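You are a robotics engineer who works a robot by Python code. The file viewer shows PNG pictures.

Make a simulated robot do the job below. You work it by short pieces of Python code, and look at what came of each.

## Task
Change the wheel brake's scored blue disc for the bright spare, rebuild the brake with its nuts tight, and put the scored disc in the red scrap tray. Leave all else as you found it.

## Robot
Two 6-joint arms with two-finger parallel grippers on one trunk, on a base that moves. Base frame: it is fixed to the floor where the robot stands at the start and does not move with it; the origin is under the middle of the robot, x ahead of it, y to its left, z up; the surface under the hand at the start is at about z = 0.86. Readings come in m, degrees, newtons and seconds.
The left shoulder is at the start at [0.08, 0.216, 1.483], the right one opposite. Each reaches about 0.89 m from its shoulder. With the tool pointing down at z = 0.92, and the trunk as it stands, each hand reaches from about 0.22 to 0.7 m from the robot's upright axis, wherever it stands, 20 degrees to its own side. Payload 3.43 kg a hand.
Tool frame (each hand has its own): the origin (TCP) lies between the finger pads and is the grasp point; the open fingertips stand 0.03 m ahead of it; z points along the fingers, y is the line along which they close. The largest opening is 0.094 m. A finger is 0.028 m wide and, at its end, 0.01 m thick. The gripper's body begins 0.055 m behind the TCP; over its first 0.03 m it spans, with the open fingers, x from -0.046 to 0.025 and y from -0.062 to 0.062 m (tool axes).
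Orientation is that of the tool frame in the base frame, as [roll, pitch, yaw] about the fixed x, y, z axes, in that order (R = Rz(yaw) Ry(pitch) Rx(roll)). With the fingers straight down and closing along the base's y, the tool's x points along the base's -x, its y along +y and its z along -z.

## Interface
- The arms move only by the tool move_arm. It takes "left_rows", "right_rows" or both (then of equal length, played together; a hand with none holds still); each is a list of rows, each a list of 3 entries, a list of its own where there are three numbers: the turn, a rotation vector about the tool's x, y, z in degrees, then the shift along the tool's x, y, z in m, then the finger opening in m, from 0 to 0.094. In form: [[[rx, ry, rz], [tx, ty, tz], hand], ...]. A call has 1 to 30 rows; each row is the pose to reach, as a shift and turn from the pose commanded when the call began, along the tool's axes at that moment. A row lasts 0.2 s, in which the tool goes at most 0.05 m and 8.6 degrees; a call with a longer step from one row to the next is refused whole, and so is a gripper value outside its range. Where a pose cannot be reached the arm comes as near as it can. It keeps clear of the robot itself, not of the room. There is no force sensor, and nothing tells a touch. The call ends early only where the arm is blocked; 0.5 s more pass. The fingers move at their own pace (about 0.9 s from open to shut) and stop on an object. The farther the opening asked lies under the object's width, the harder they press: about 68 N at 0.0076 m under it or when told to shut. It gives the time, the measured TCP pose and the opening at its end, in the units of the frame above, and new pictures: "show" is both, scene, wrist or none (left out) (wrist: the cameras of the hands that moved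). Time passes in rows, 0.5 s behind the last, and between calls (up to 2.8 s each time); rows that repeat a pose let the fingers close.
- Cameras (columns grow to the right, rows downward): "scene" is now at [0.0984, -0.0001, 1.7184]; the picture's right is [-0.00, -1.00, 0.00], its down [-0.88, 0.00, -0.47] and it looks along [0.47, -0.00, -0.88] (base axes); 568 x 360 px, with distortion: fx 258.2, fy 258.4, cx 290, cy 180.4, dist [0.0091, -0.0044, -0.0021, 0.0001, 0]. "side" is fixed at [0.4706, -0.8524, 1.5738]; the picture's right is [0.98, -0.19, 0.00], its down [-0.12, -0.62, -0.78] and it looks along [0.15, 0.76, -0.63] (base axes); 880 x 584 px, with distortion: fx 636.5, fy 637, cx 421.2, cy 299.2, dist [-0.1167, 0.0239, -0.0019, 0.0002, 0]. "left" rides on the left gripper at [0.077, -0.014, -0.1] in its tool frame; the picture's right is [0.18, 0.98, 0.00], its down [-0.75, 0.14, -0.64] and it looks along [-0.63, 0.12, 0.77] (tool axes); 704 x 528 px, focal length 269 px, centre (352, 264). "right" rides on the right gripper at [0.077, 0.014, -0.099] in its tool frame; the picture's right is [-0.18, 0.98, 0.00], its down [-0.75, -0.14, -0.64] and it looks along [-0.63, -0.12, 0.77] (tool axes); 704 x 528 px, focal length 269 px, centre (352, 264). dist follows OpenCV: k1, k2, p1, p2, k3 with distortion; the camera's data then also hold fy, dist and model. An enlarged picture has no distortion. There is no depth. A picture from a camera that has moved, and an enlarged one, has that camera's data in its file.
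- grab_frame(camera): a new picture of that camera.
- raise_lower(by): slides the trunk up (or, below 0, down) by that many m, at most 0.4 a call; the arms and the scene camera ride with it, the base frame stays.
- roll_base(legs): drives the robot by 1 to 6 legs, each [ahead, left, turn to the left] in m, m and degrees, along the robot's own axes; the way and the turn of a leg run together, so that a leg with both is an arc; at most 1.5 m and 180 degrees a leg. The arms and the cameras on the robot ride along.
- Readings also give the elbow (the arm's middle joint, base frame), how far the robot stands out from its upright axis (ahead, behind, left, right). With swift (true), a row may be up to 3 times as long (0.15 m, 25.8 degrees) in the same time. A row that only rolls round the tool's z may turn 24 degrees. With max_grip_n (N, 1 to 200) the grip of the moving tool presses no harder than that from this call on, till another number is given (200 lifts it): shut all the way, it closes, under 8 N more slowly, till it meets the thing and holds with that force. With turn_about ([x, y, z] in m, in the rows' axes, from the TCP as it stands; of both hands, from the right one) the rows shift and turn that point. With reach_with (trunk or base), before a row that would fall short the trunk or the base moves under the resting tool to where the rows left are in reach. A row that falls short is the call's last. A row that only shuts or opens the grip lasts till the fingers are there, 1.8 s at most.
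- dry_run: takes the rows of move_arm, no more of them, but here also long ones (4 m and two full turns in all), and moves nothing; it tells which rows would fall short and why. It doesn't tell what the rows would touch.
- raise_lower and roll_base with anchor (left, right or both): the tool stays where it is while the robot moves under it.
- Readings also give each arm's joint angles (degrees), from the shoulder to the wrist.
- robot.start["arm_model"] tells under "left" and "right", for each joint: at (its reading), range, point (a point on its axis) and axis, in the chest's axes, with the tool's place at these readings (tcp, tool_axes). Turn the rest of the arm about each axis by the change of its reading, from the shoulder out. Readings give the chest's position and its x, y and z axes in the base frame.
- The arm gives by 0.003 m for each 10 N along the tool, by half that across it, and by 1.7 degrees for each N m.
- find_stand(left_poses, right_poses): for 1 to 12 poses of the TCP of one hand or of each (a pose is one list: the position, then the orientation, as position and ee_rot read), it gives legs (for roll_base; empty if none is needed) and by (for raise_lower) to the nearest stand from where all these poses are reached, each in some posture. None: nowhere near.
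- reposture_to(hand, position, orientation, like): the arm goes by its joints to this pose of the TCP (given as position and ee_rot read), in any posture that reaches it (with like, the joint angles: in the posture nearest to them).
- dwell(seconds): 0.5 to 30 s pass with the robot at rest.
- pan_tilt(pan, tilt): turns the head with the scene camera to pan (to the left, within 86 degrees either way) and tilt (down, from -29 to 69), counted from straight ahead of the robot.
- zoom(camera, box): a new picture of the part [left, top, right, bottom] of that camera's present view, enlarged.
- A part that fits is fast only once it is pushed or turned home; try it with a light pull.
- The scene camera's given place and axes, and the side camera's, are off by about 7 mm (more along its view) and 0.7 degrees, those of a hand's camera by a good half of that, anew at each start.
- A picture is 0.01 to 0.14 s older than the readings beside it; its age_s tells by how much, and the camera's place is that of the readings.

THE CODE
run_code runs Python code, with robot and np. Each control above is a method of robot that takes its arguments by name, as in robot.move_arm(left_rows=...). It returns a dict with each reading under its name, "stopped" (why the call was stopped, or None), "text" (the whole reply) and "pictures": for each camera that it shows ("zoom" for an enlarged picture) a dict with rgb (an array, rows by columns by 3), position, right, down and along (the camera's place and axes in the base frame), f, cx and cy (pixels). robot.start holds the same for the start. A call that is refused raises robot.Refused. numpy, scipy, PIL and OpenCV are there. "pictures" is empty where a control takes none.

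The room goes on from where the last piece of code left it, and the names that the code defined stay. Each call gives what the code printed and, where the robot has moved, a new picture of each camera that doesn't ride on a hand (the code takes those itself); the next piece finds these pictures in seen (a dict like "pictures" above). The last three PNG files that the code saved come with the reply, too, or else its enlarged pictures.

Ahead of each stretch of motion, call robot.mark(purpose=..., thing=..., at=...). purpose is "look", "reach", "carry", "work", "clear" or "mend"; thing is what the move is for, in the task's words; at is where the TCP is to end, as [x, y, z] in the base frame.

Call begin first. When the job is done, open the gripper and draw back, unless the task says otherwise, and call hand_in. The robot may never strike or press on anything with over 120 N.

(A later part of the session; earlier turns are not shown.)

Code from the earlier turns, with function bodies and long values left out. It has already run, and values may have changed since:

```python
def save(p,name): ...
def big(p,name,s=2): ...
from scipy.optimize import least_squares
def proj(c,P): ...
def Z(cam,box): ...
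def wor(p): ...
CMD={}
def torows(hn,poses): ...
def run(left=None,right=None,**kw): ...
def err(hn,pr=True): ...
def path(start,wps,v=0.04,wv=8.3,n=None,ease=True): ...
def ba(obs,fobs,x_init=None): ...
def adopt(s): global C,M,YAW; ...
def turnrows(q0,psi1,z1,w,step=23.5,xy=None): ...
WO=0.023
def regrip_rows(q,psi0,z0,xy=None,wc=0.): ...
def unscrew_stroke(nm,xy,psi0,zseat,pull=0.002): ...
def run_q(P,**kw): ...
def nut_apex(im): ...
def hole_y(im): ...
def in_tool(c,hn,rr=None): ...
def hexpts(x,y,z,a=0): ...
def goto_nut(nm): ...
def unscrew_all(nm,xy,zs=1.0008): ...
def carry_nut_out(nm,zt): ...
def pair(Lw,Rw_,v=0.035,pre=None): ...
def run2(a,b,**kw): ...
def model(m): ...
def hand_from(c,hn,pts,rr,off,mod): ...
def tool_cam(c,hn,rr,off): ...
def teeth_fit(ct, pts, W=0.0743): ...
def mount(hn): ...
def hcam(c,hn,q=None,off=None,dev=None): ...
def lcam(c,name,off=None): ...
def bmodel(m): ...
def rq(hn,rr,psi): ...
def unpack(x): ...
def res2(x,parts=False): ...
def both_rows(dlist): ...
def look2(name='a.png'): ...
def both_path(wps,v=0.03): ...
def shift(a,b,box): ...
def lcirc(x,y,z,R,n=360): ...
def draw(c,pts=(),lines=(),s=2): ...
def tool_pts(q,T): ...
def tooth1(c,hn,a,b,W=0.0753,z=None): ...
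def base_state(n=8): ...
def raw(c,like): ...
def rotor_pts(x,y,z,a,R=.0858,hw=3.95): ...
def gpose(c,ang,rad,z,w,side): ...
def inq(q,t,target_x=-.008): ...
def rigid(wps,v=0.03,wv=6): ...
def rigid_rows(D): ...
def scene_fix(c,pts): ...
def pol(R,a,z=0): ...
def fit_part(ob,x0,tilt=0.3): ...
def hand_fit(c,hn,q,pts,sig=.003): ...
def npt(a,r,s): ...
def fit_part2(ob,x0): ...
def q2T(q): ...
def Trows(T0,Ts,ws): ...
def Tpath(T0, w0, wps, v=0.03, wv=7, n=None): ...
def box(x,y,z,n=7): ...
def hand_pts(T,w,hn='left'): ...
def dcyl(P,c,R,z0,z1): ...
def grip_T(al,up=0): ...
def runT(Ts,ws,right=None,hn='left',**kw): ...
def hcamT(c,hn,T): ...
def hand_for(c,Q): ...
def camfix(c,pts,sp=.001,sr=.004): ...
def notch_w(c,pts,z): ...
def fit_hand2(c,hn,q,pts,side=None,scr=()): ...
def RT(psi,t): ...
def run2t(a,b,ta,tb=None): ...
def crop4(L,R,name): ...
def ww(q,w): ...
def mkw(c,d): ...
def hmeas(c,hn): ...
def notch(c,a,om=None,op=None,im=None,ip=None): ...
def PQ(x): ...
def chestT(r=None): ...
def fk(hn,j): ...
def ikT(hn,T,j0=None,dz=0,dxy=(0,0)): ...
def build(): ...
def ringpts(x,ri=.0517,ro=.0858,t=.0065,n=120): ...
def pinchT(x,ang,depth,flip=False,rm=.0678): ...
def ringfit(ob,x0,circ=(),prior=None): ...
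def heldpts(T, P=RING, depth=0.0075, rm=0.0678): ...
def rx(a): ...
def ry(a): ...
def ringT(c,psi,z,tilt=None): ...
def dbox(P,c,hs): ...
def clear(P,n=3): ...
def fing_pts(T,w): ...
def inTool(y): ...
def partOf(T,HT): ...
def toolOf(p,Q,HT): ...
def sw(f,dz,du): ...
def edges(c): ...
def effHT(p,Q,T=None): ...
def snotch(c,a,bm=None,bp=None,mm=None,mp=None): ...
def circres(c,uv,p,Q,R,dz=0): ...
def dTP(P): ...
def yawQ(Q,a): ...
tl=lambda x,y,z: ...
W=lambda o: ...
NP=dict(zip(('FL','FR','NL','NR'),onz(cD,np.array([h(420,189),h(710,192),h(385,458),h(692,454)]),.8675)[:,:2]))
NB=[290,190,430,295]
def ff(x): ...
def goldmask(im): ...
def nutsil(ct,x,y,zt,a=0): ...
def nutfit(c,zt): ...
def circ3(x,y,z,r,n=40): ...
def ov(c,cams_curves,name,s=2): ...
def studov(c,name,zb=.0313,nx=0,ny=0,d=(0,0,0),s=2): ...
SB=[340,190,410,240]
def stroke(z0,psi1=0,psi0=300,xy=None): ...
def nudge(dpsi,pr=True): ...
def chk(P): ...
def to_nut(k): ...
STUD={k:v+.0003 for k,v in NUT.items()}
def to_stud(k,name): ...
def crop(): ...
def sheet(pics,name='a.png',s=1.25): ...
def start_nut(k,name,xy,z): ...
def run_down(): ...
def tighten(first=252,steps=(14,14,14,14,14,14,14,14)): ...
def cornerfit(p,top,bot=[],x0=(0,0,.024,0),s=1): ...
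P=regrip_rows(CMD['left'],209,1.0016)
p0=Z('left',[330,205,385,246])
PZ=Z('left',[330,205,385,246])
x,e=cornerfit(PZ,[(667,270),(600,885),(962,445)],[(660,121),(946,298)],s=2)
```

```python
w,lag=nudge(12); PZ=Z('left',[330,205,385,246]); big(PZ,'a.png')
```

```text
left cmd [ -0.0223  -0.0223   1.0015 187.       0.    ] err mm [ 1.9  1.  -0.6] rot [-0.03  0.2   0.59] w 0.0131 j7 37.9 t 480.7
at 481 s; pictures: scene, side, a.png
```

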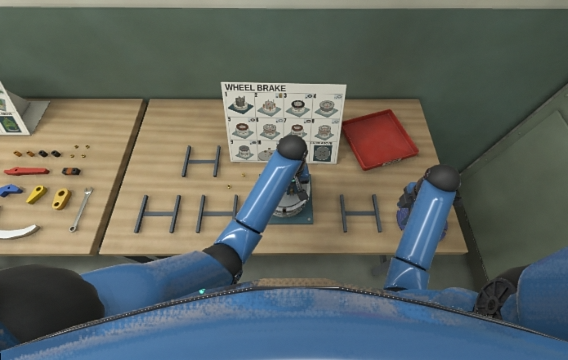

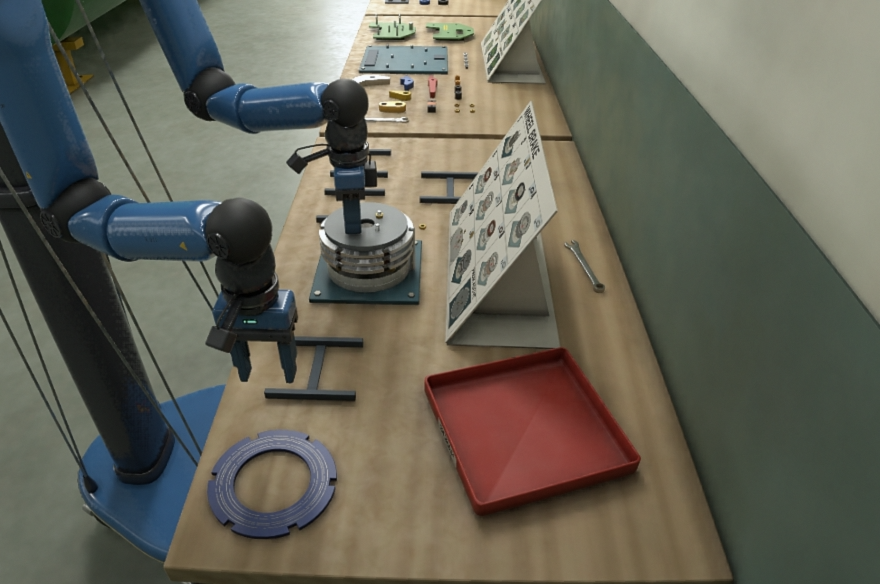

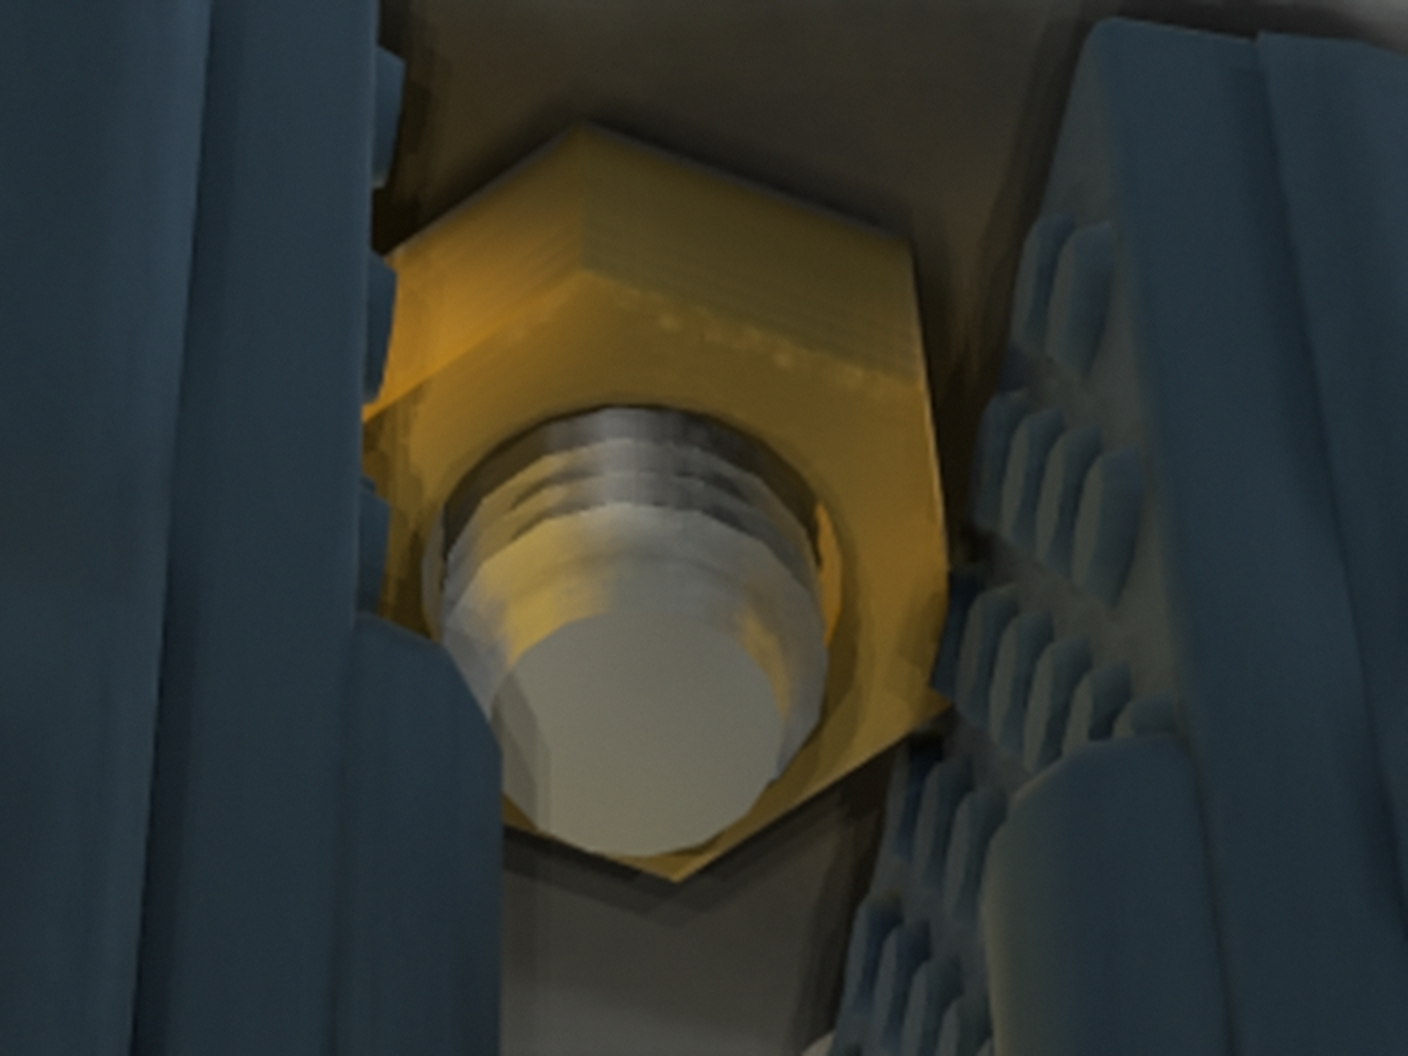

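```python
x,e=cornerfit(PZ,[(583,267),(678,882),(922,380)],[(586,120),(909,238)],s=2); print(x,e,187+.59-x[3])
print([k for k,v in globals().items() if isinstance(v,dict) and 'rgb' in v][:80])
import glob,os; print(sorted(glob.glob('*.png'))[:50])
big(Z('scene',[220,80,350,165]),'a.png')
```

```text
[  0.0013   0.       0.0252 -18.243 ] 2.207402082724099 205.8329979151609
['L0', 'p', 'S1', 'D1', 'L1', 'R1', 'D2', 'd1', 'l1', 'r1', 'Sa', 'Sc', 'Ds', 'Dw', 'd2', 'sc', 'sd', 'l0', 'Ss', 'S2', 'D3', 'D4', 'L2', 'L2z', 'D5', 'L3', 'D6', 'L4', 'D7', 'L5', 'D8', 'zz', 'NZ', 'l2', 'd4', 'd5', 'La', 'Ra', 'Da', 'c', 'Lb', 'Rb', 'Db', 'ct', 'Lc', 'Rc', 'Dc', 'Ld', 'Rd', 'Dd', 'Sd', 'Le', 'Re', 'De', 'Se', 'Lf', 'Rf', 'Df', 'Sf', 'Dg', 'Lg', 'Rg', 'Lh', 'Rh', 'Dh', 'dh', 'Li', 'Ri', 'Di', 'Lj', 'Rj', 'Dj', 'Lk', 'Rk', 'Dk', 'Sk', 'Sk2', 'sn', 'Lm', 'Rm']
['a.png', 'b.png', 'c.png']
at 481 s; pictures: a.png
```

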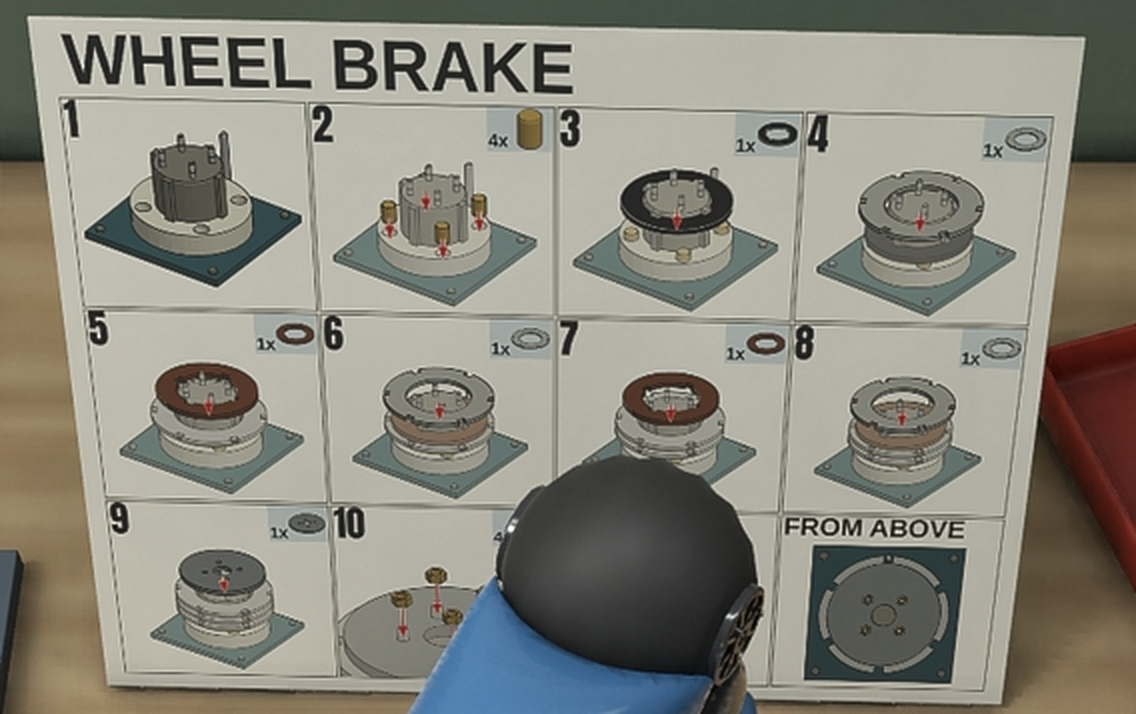

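```python
def to_nut(k):
    c=CMD['left'].copy(); n=NP[k]; o=ww(c,WO)
    tgt=np.r_[n,.903,180,WO]
    a=c[:2]; f=lambda t:a+(n-a)*t; g=lambda t:c[3]+(180-c[3])*t
    P=[o,np.r_[a,1.008,c[3],WO]]; P+=path(P[-1],[np.r_[f(.03),1.022,g(.06),WO],np.r_[f(.75),1.016,g(.8),WO],np.r_[f(1.0),.96,180,WO],np.r_[n,.918,180,WO]],v=.034,ease=False)
    P+=[np.r_[n,.908,180,WO],tgt]
    ck=chk(P); print(len(P),ck); assert min(d for _,d in ck[1:])>4
    robot.mark(purpose='reach',thing={'NR':'near-right','FR':'far-right','NL':'near-left'}[k]+' nut',at=wor(np.r_[n,.893]).ravel().tolist())
    r=run_q(P); err('left')
    p=Z('left',NB); big(p,'a.png'); return p
PZ=to_nut('FR'); save(Z('side',SB),'b.png')
```

```text
13 [('TP', 1.5), ('stud3', 7.2), ('stud3', 9.7), ('stud0', 9.8), ('stud0', 9.4), ('TP', 18.8), ('TP', 29.4), ('R3', 49.0), ('R3', 66.0), ('nFR', 52.8), ('nFR', 19.6), ('nFR', 9.8), ('nFR', 5.1)]
left cmd [  0.0994   0.1606   0.903  180.       0.023 ] err mm [ 0.4  2.1 -1.3] rot [-0.2   0.4  -0.01] w 0.0233 j7 4.5 t 484.1
at 484 s; pictures: scene, side, a.png, b.png
```

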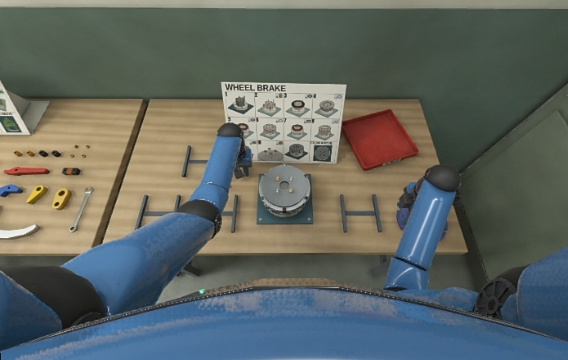

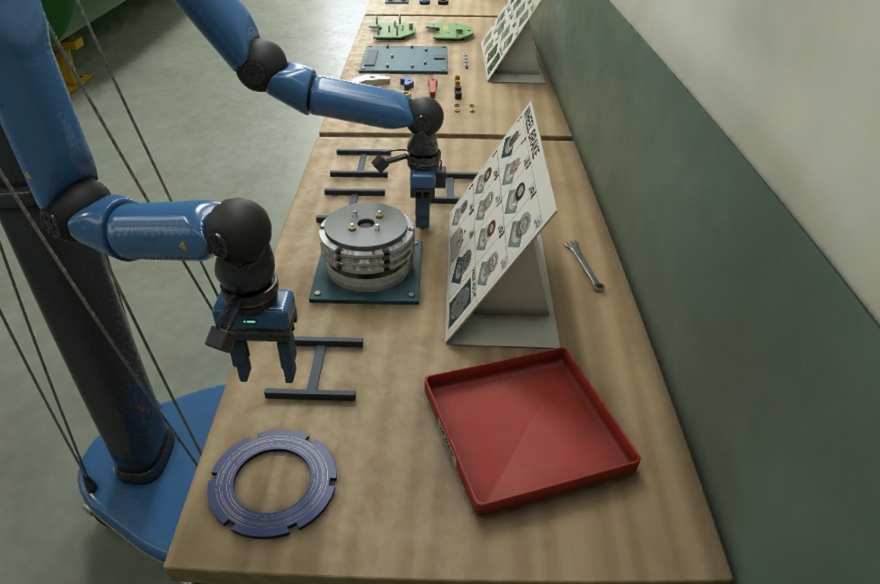

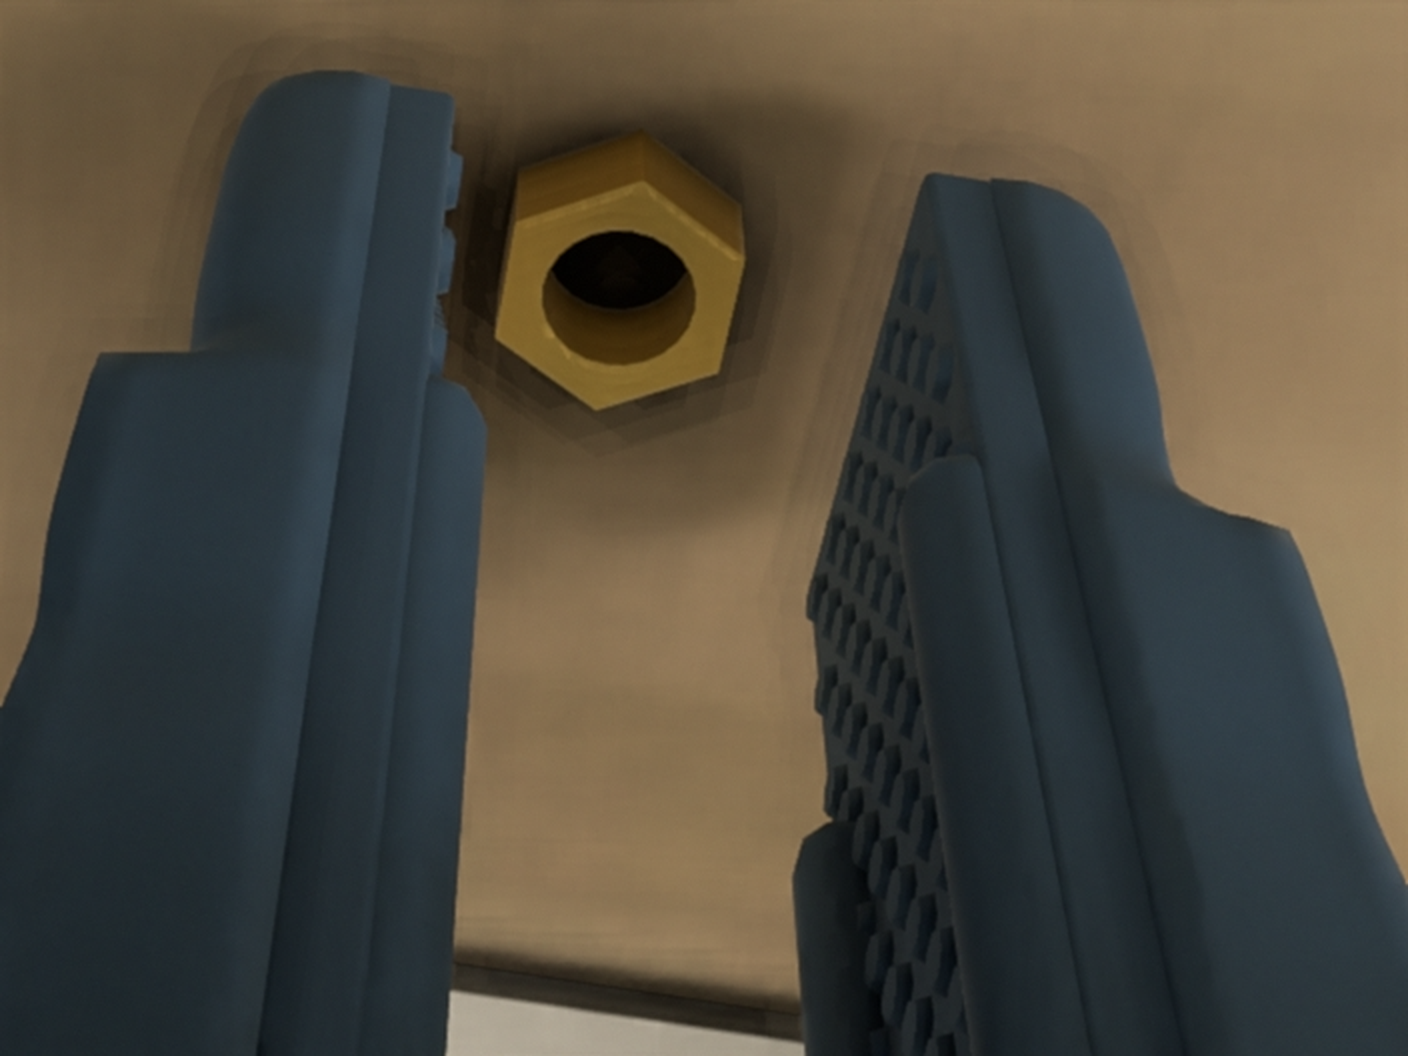

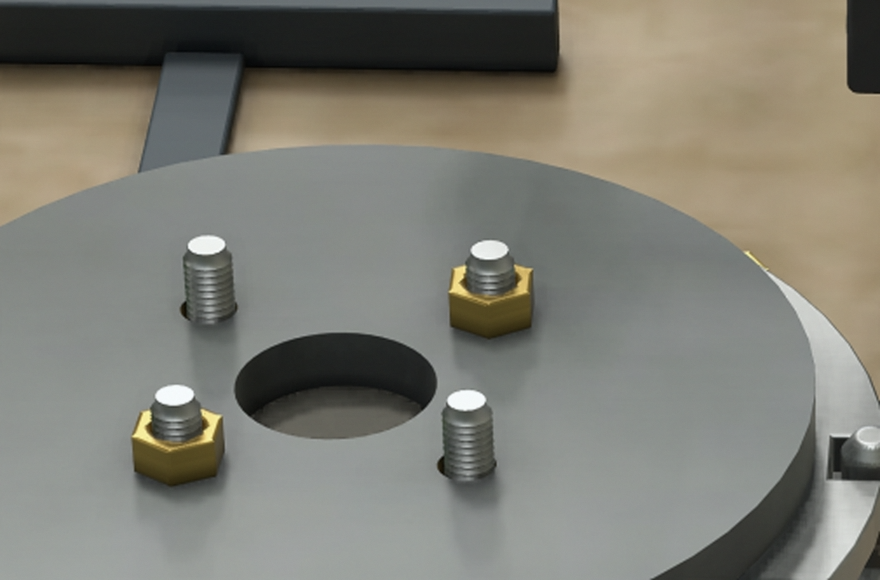

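```python
x,e=cornerfit(PZ,[(640,181),(745,258),(719,373),(596,410),(495,336),(514,222)],[(641,128),(741,205),(518,168)],x0=(0,0,.034,0),s=2); print(x,e)
def grab_nut(x):
    c=CMD['left']; dz=np.clip(x[2]+.0065-.031,.008,.0102)
    q=np.array([c[0]-x[0]*.8,c[1]+x[1]*.8,c[2]-dz,180,WO])
    r=run_q(path(CMD['left'],[q],v=.005)+[ww(q,0)]); err('left')
    p=Z('left',NB); ct=hcam(p,'left'); ov(p,[(ct,hexpts(0,0,.031),(0,0,255)),(ct,hexpts(0,0,.0245),(0,0,255))],'a.png')
if e<2 and abs(x[0])<.003 and abs(x[1])<.003: grab_nut(x)
```

```text
[-0.0002 -0.0015  0.0357 -0.0422] 0.5656169885011842
left cmd [  0.0996   0.1595   0.8928 180.       0.    ] err mm [ 0.8  1.2 -1.7] rot [-0.2  -0.3   0.09] w 0.0118 j7 4.8 t 485.8
at 486 s; pictures: scene, side, a.png
```

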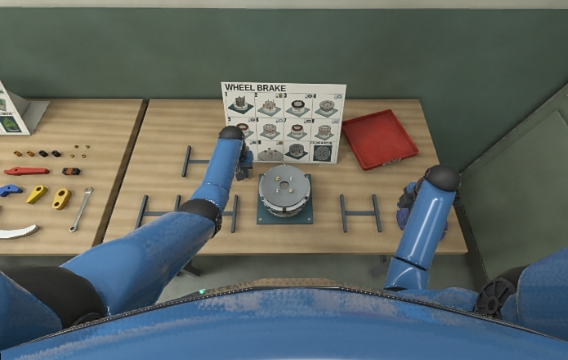

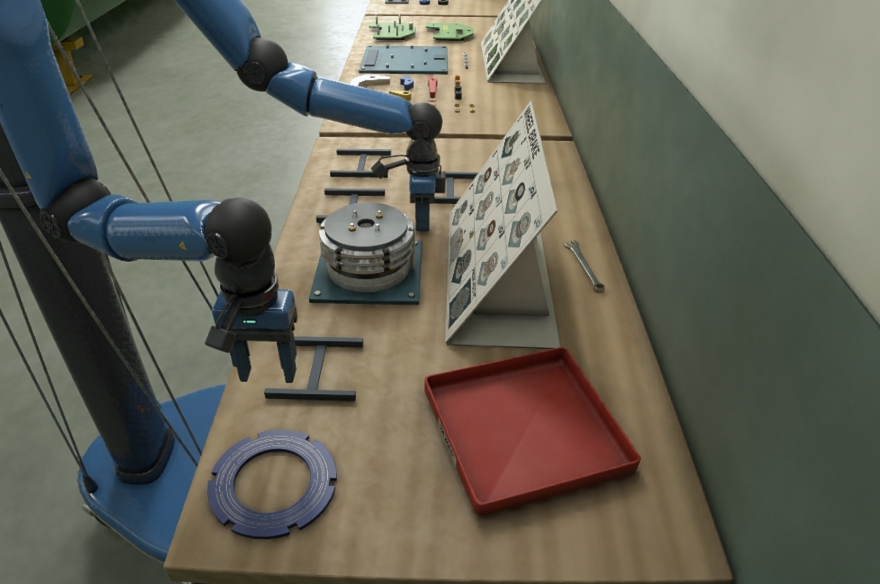

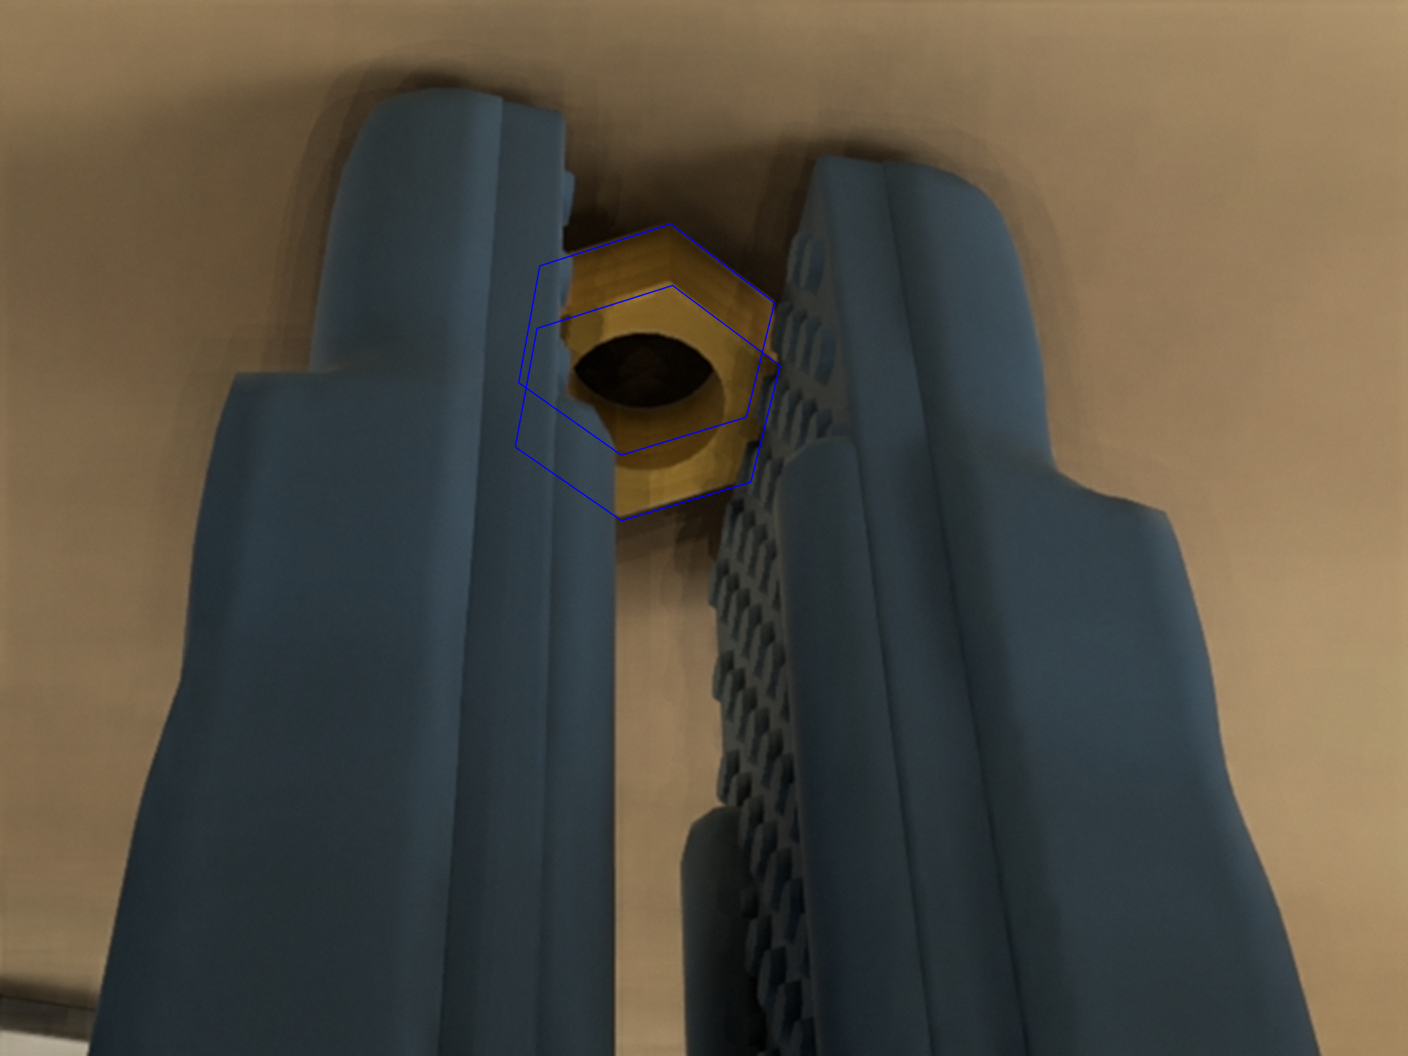

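```python
to_stud('FR','far-right nut')
studov(Z('left',[290,170,490,320]),'a.png',zb=.0312,d=(0,0,-.0013)); save(Z('side',SB),'b.png')
```

```text
16 [('table', 21.5), ('table', 56.4), ('R3', 66.4), ('R3', 62.4), ('R3', 57.1), ('R3', 52.7), ('R3', 46.5), ('TP', 37.1), ('TP', 23.9), ('TP', 20.7), ('stud0', 18.5), ('stud0', 10.9), ('stud0', 10.7), ('stud1', 10.5), ('stud1', 7.5), ('stud1', 5.8)]
left cmd [  0.0229  -0.0223   1.0178 300.       0.    ] err mm [-0.7 -0.4 -1.3] rot [ 0.01 -0.22  0.09] w 0.0118 j7 147.8 t 489.6
[-27.6, 21.4, 0.0, 83.3, 0.0, -104.5, 147.8]
at 490 s; pictures: scene, side, a.png, b.png
```

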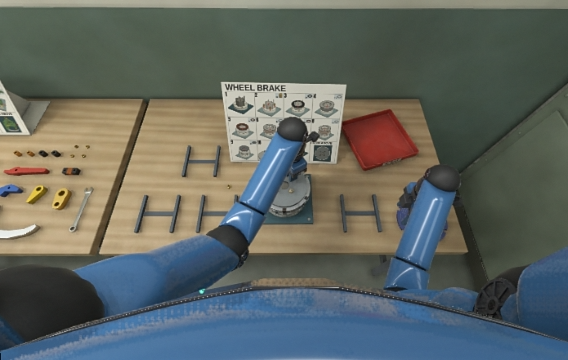

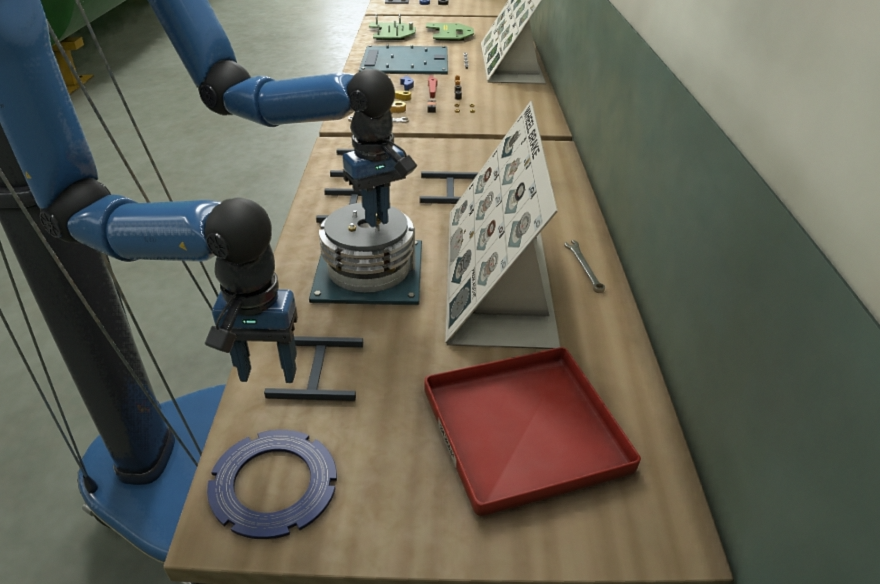

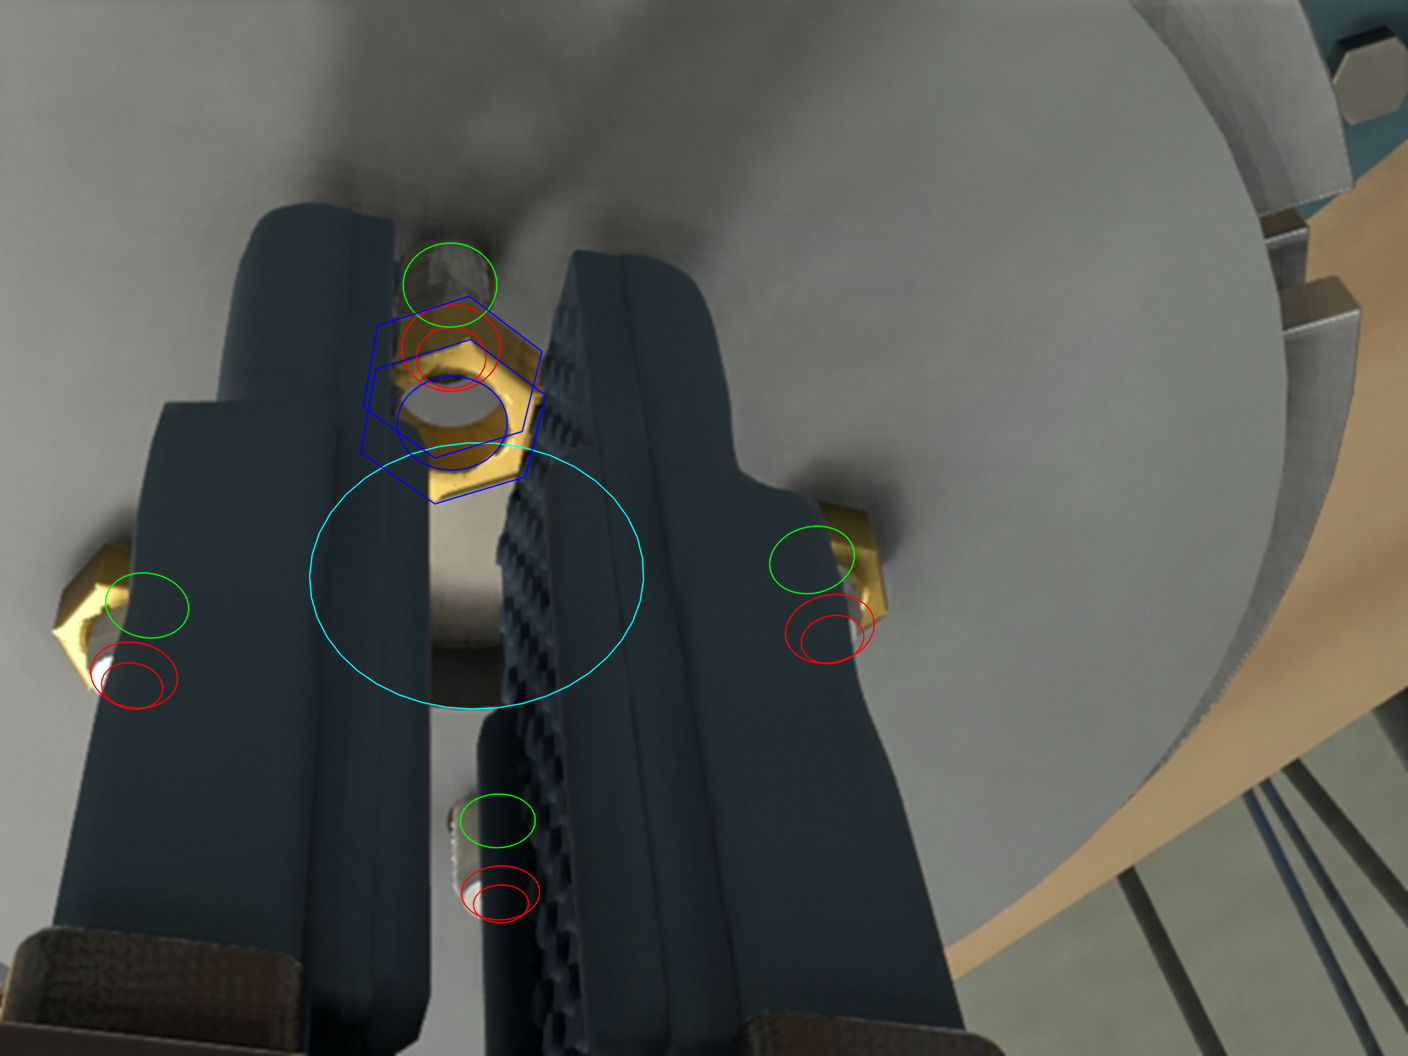

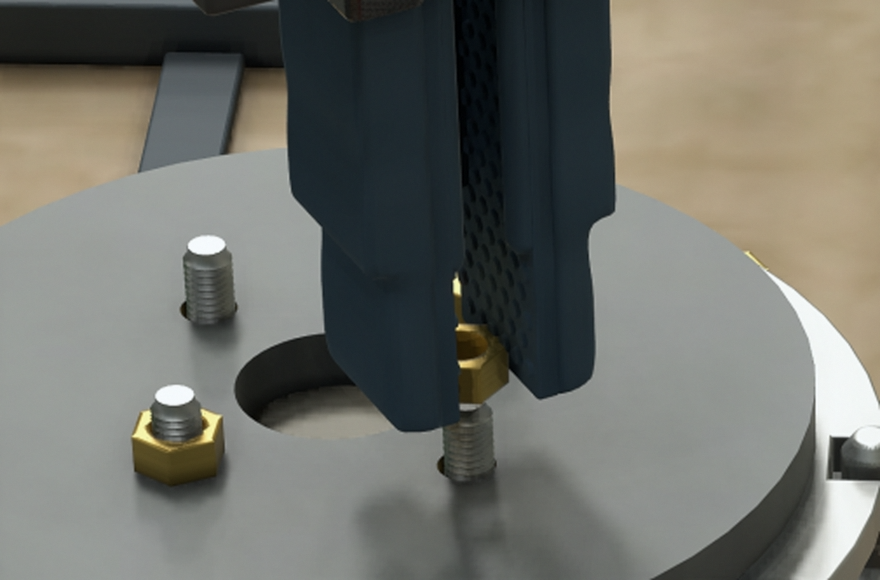

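```python
ok=start_nut('FR','far-right nut',STUD['FR']+[.0003,.0002],1.0070)
studov(Z('left',[230,130,430,280]),'b.png',zb=.031,d=(0,0,-.0013))
```

```text
left cmd [  0.0232  -0.0221   1.007  300.       0.    ] err mm [ 0.3 -0.3  0.7] rot [ 0.05 -0.09 -0.01] w 0.0118 j7 147.6 t 490.8
left cmd [ 0.0229 -0.0223  1.006   0.      0.    ] err mm [-0.9 -0.1 -0.6] rot [-0.2   0.2   0.19] w 0.0118 j7 -152.2 t 493.9
left cmd [ 0.0229 -0.0223  1.005   0.      0.    ] err mm [-1.4 -0.1  0.8] rot [-0.1   0.2  -0.01] w 0.0115 j7 -152.4 t 501.2
at 501 s; pictures: scene, side, a.png, b.png
```

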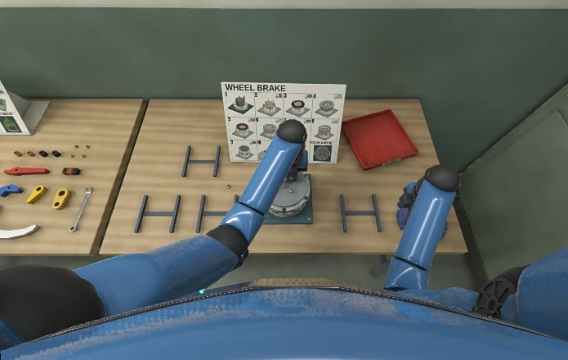

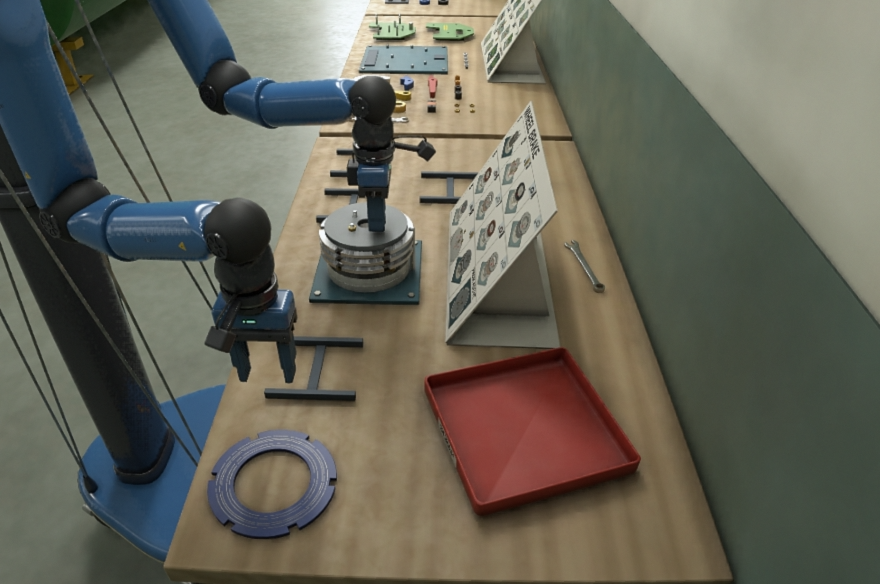

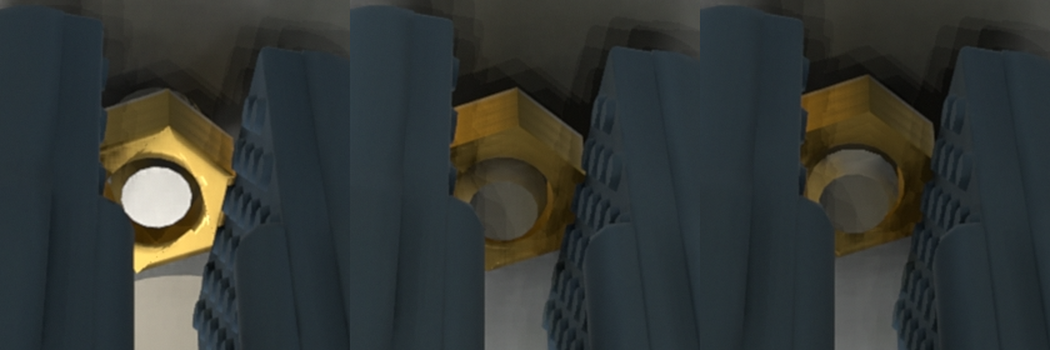

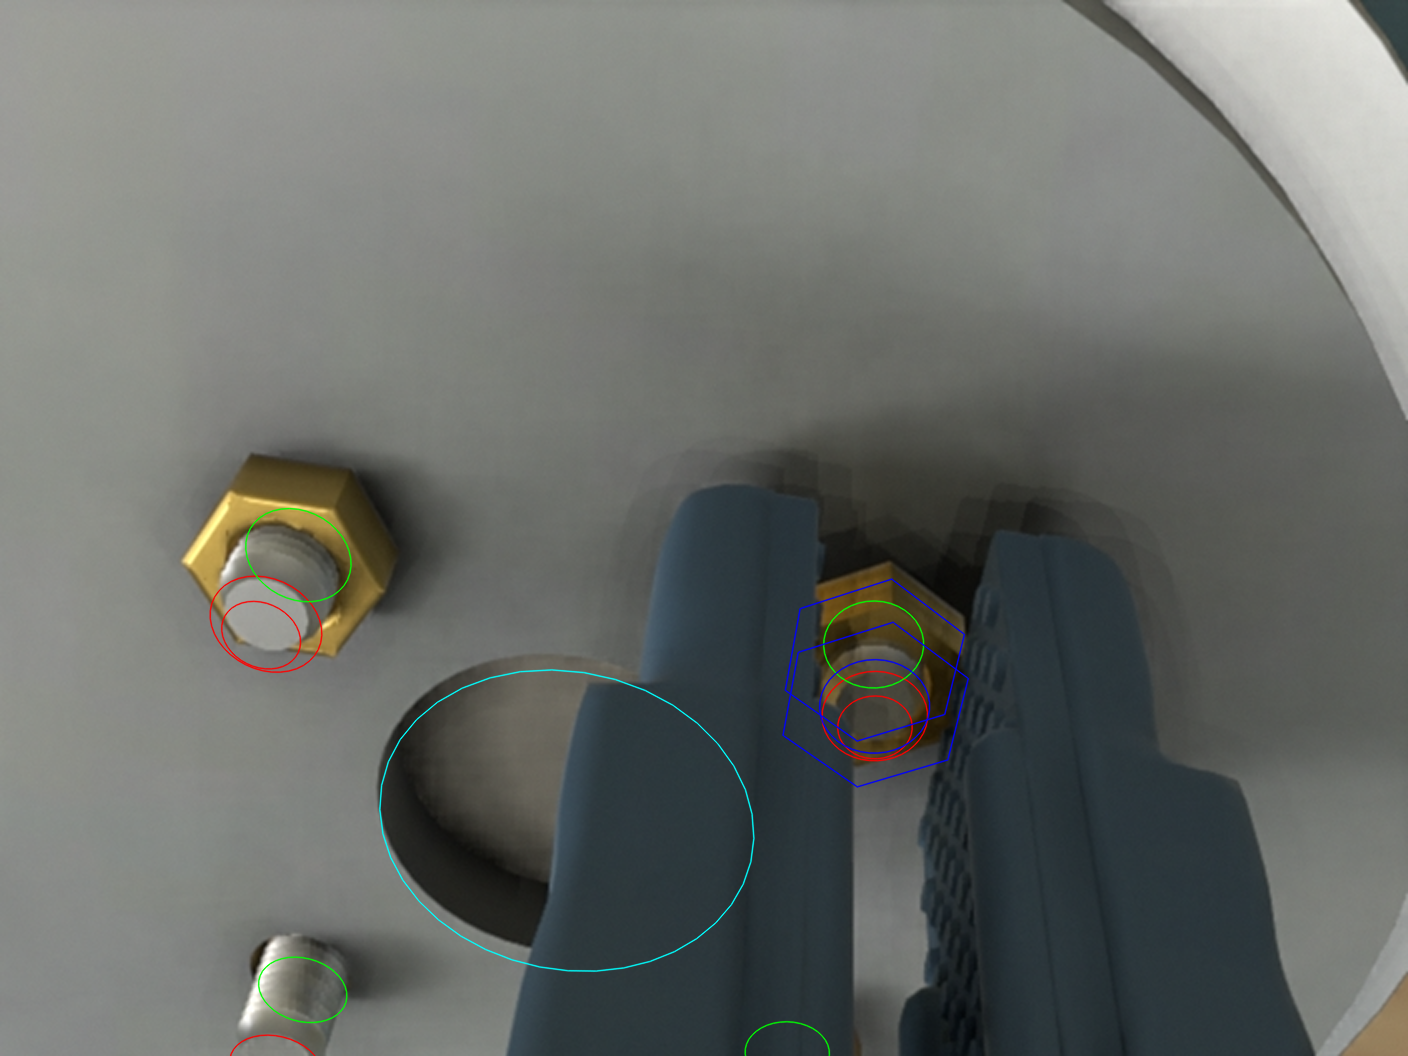

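```python
def run_down(dz=0):
    pics=[]
    for i,psi1 in enumerate((0,0,60)):
        r=stroke(CMD['left'][2]+(.0001 if psi1 else 0)+(dz if i==0 else 0),psi1=psi1); pics.append(crop())
        if r['left_grip_width']>.0123 or err('left',False)[1][2]>.75: print('resists'); break
    sheet(pics)
run_down(-.0007); save(Z('side',SB),'b.png'); studov(Z('left',[230,130,430,280]),'c.png',zb=.031,d=(0,0,-.0013))
```

```text
left cmd [ 0.0229 -0.0223  1.0032  0.      0.    ] err mm [0.5 1.5 1. ] rot [0.2  0.3  0.09] w 0.0115 j7 -152.4 t 508.9
left cmd [ 0.0229 -0.0223  1.0022  0.      0.    ] err mm [-0.2 -0.1 -1.5] rot [-0.    0.1   0.29] w 0.0118 j7 -152.0 t 516.2
left cmd [ 0.0229 -0.0223  1.0014 60.      0.    ] err mm [ 0.1 -0.5 -1. ] rot [0.1  0.17 0.19] w 0.0118 j7 -92.2 t 523.1
at 523 s; pictures: scene, side, a.png, b.png, c.png
```

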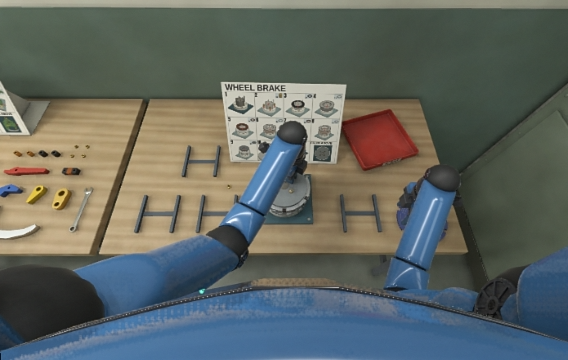

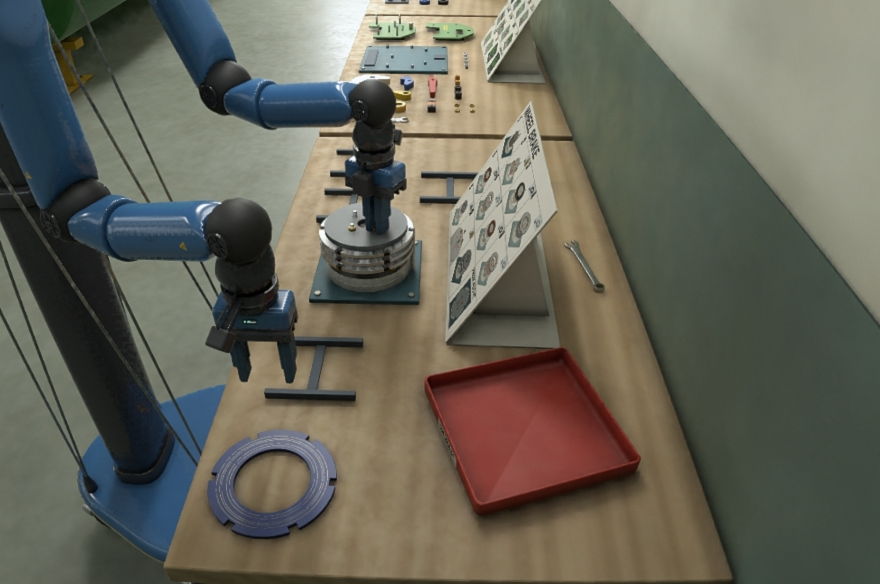

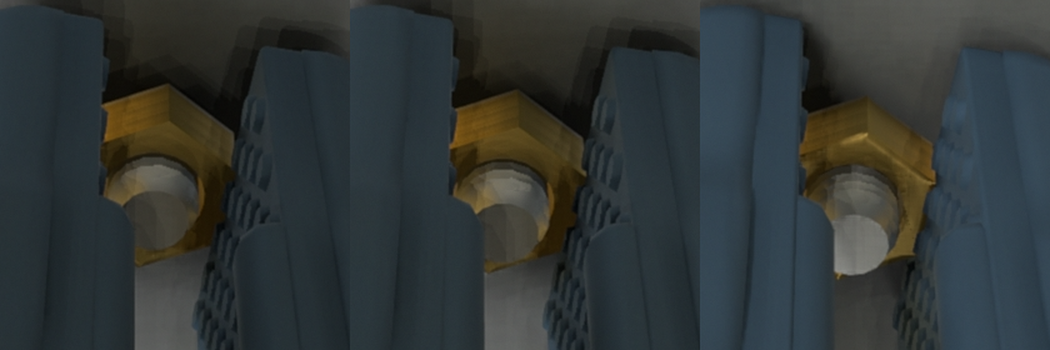

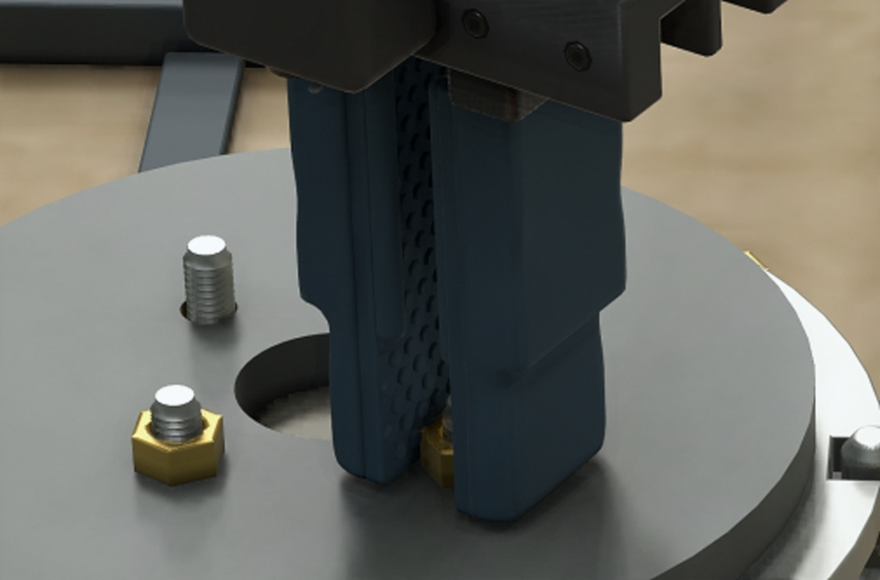

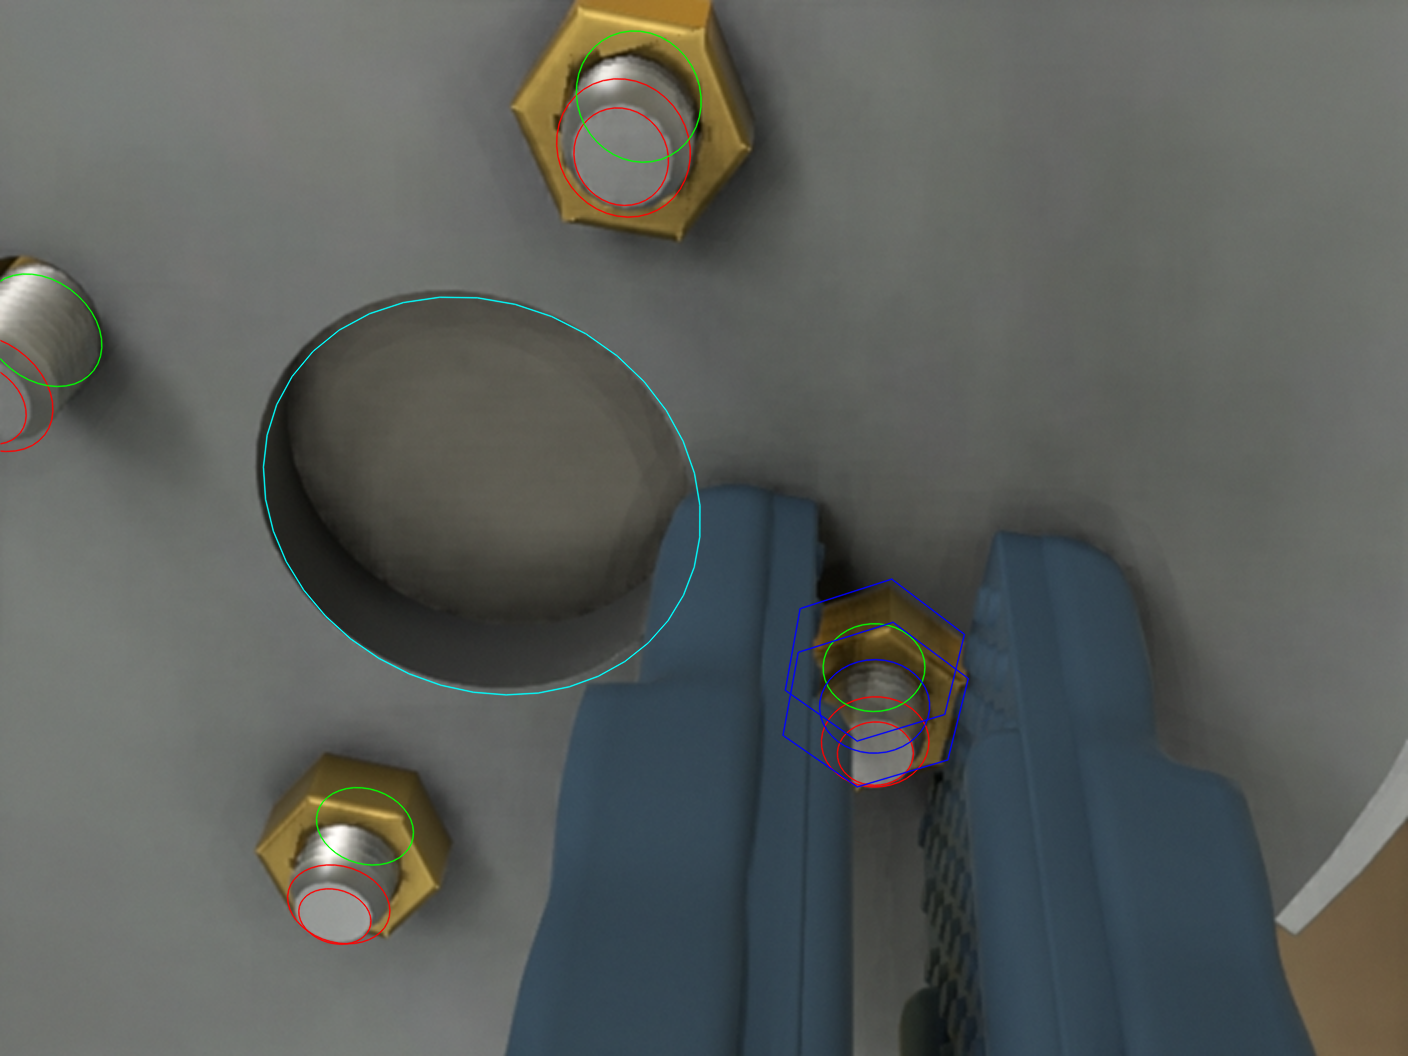

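```python
def tighten(z0,first=220,steps=(14,14,14,14,14,14,14,14)):
    pics=[]
    r=stroke(z0,psi1=first); pics.append(crop()); w=r['left_grip_width']
    for d in steps:
        if w>.0126: break
        w,lag=nudge(d); pics.append(crop())
    sheet(pics[-5:],'b.png',s=1.0); p=Z('left',[330,205,385,246]); big(p,'a.png'); return p
PZ=tighten(1.0015)
```

```text
left cmd [  0.0229  -0.0223   1.0012 220.       0.    ] err mm [ 0.3  0.3 -0.2] rot [ 0.14 -0.01  0.79] w 0.0118 j7 68.4 t 528.0
left cmd [  0.0229  -0.0223   1.0012 206.       0.    ] err mm [ 0.4  0.4 -0.2] rot [0.13 0.18 0.89] w 0.0119 j7 54.7 t 528.5
left cmd [  0.0229  -0.0223   1.0011 192.       0.    ] err mm [ 0.2  0.5 -0.1] rot [0.1  0.02 0.99] w 0.0119 j7 40.7 t 529.0
left cmd [  0.0229  -0.0223   1.0011 178.       0.    ] err mm [ 0.4  0.5 -0.1] rot [0.1  0.1  1.29] w 0.012 j7 26.8 t 529.5
left cmd [  0.0229  -0.0223   1.001  164.       0.    ] err mm [1.1 0.5 0.7] rot [0.15 0.17 1.09] w 0.0129 j7 12.9 t 530.1
at 530 s; pictures: scene, side, b.png, a.png
```

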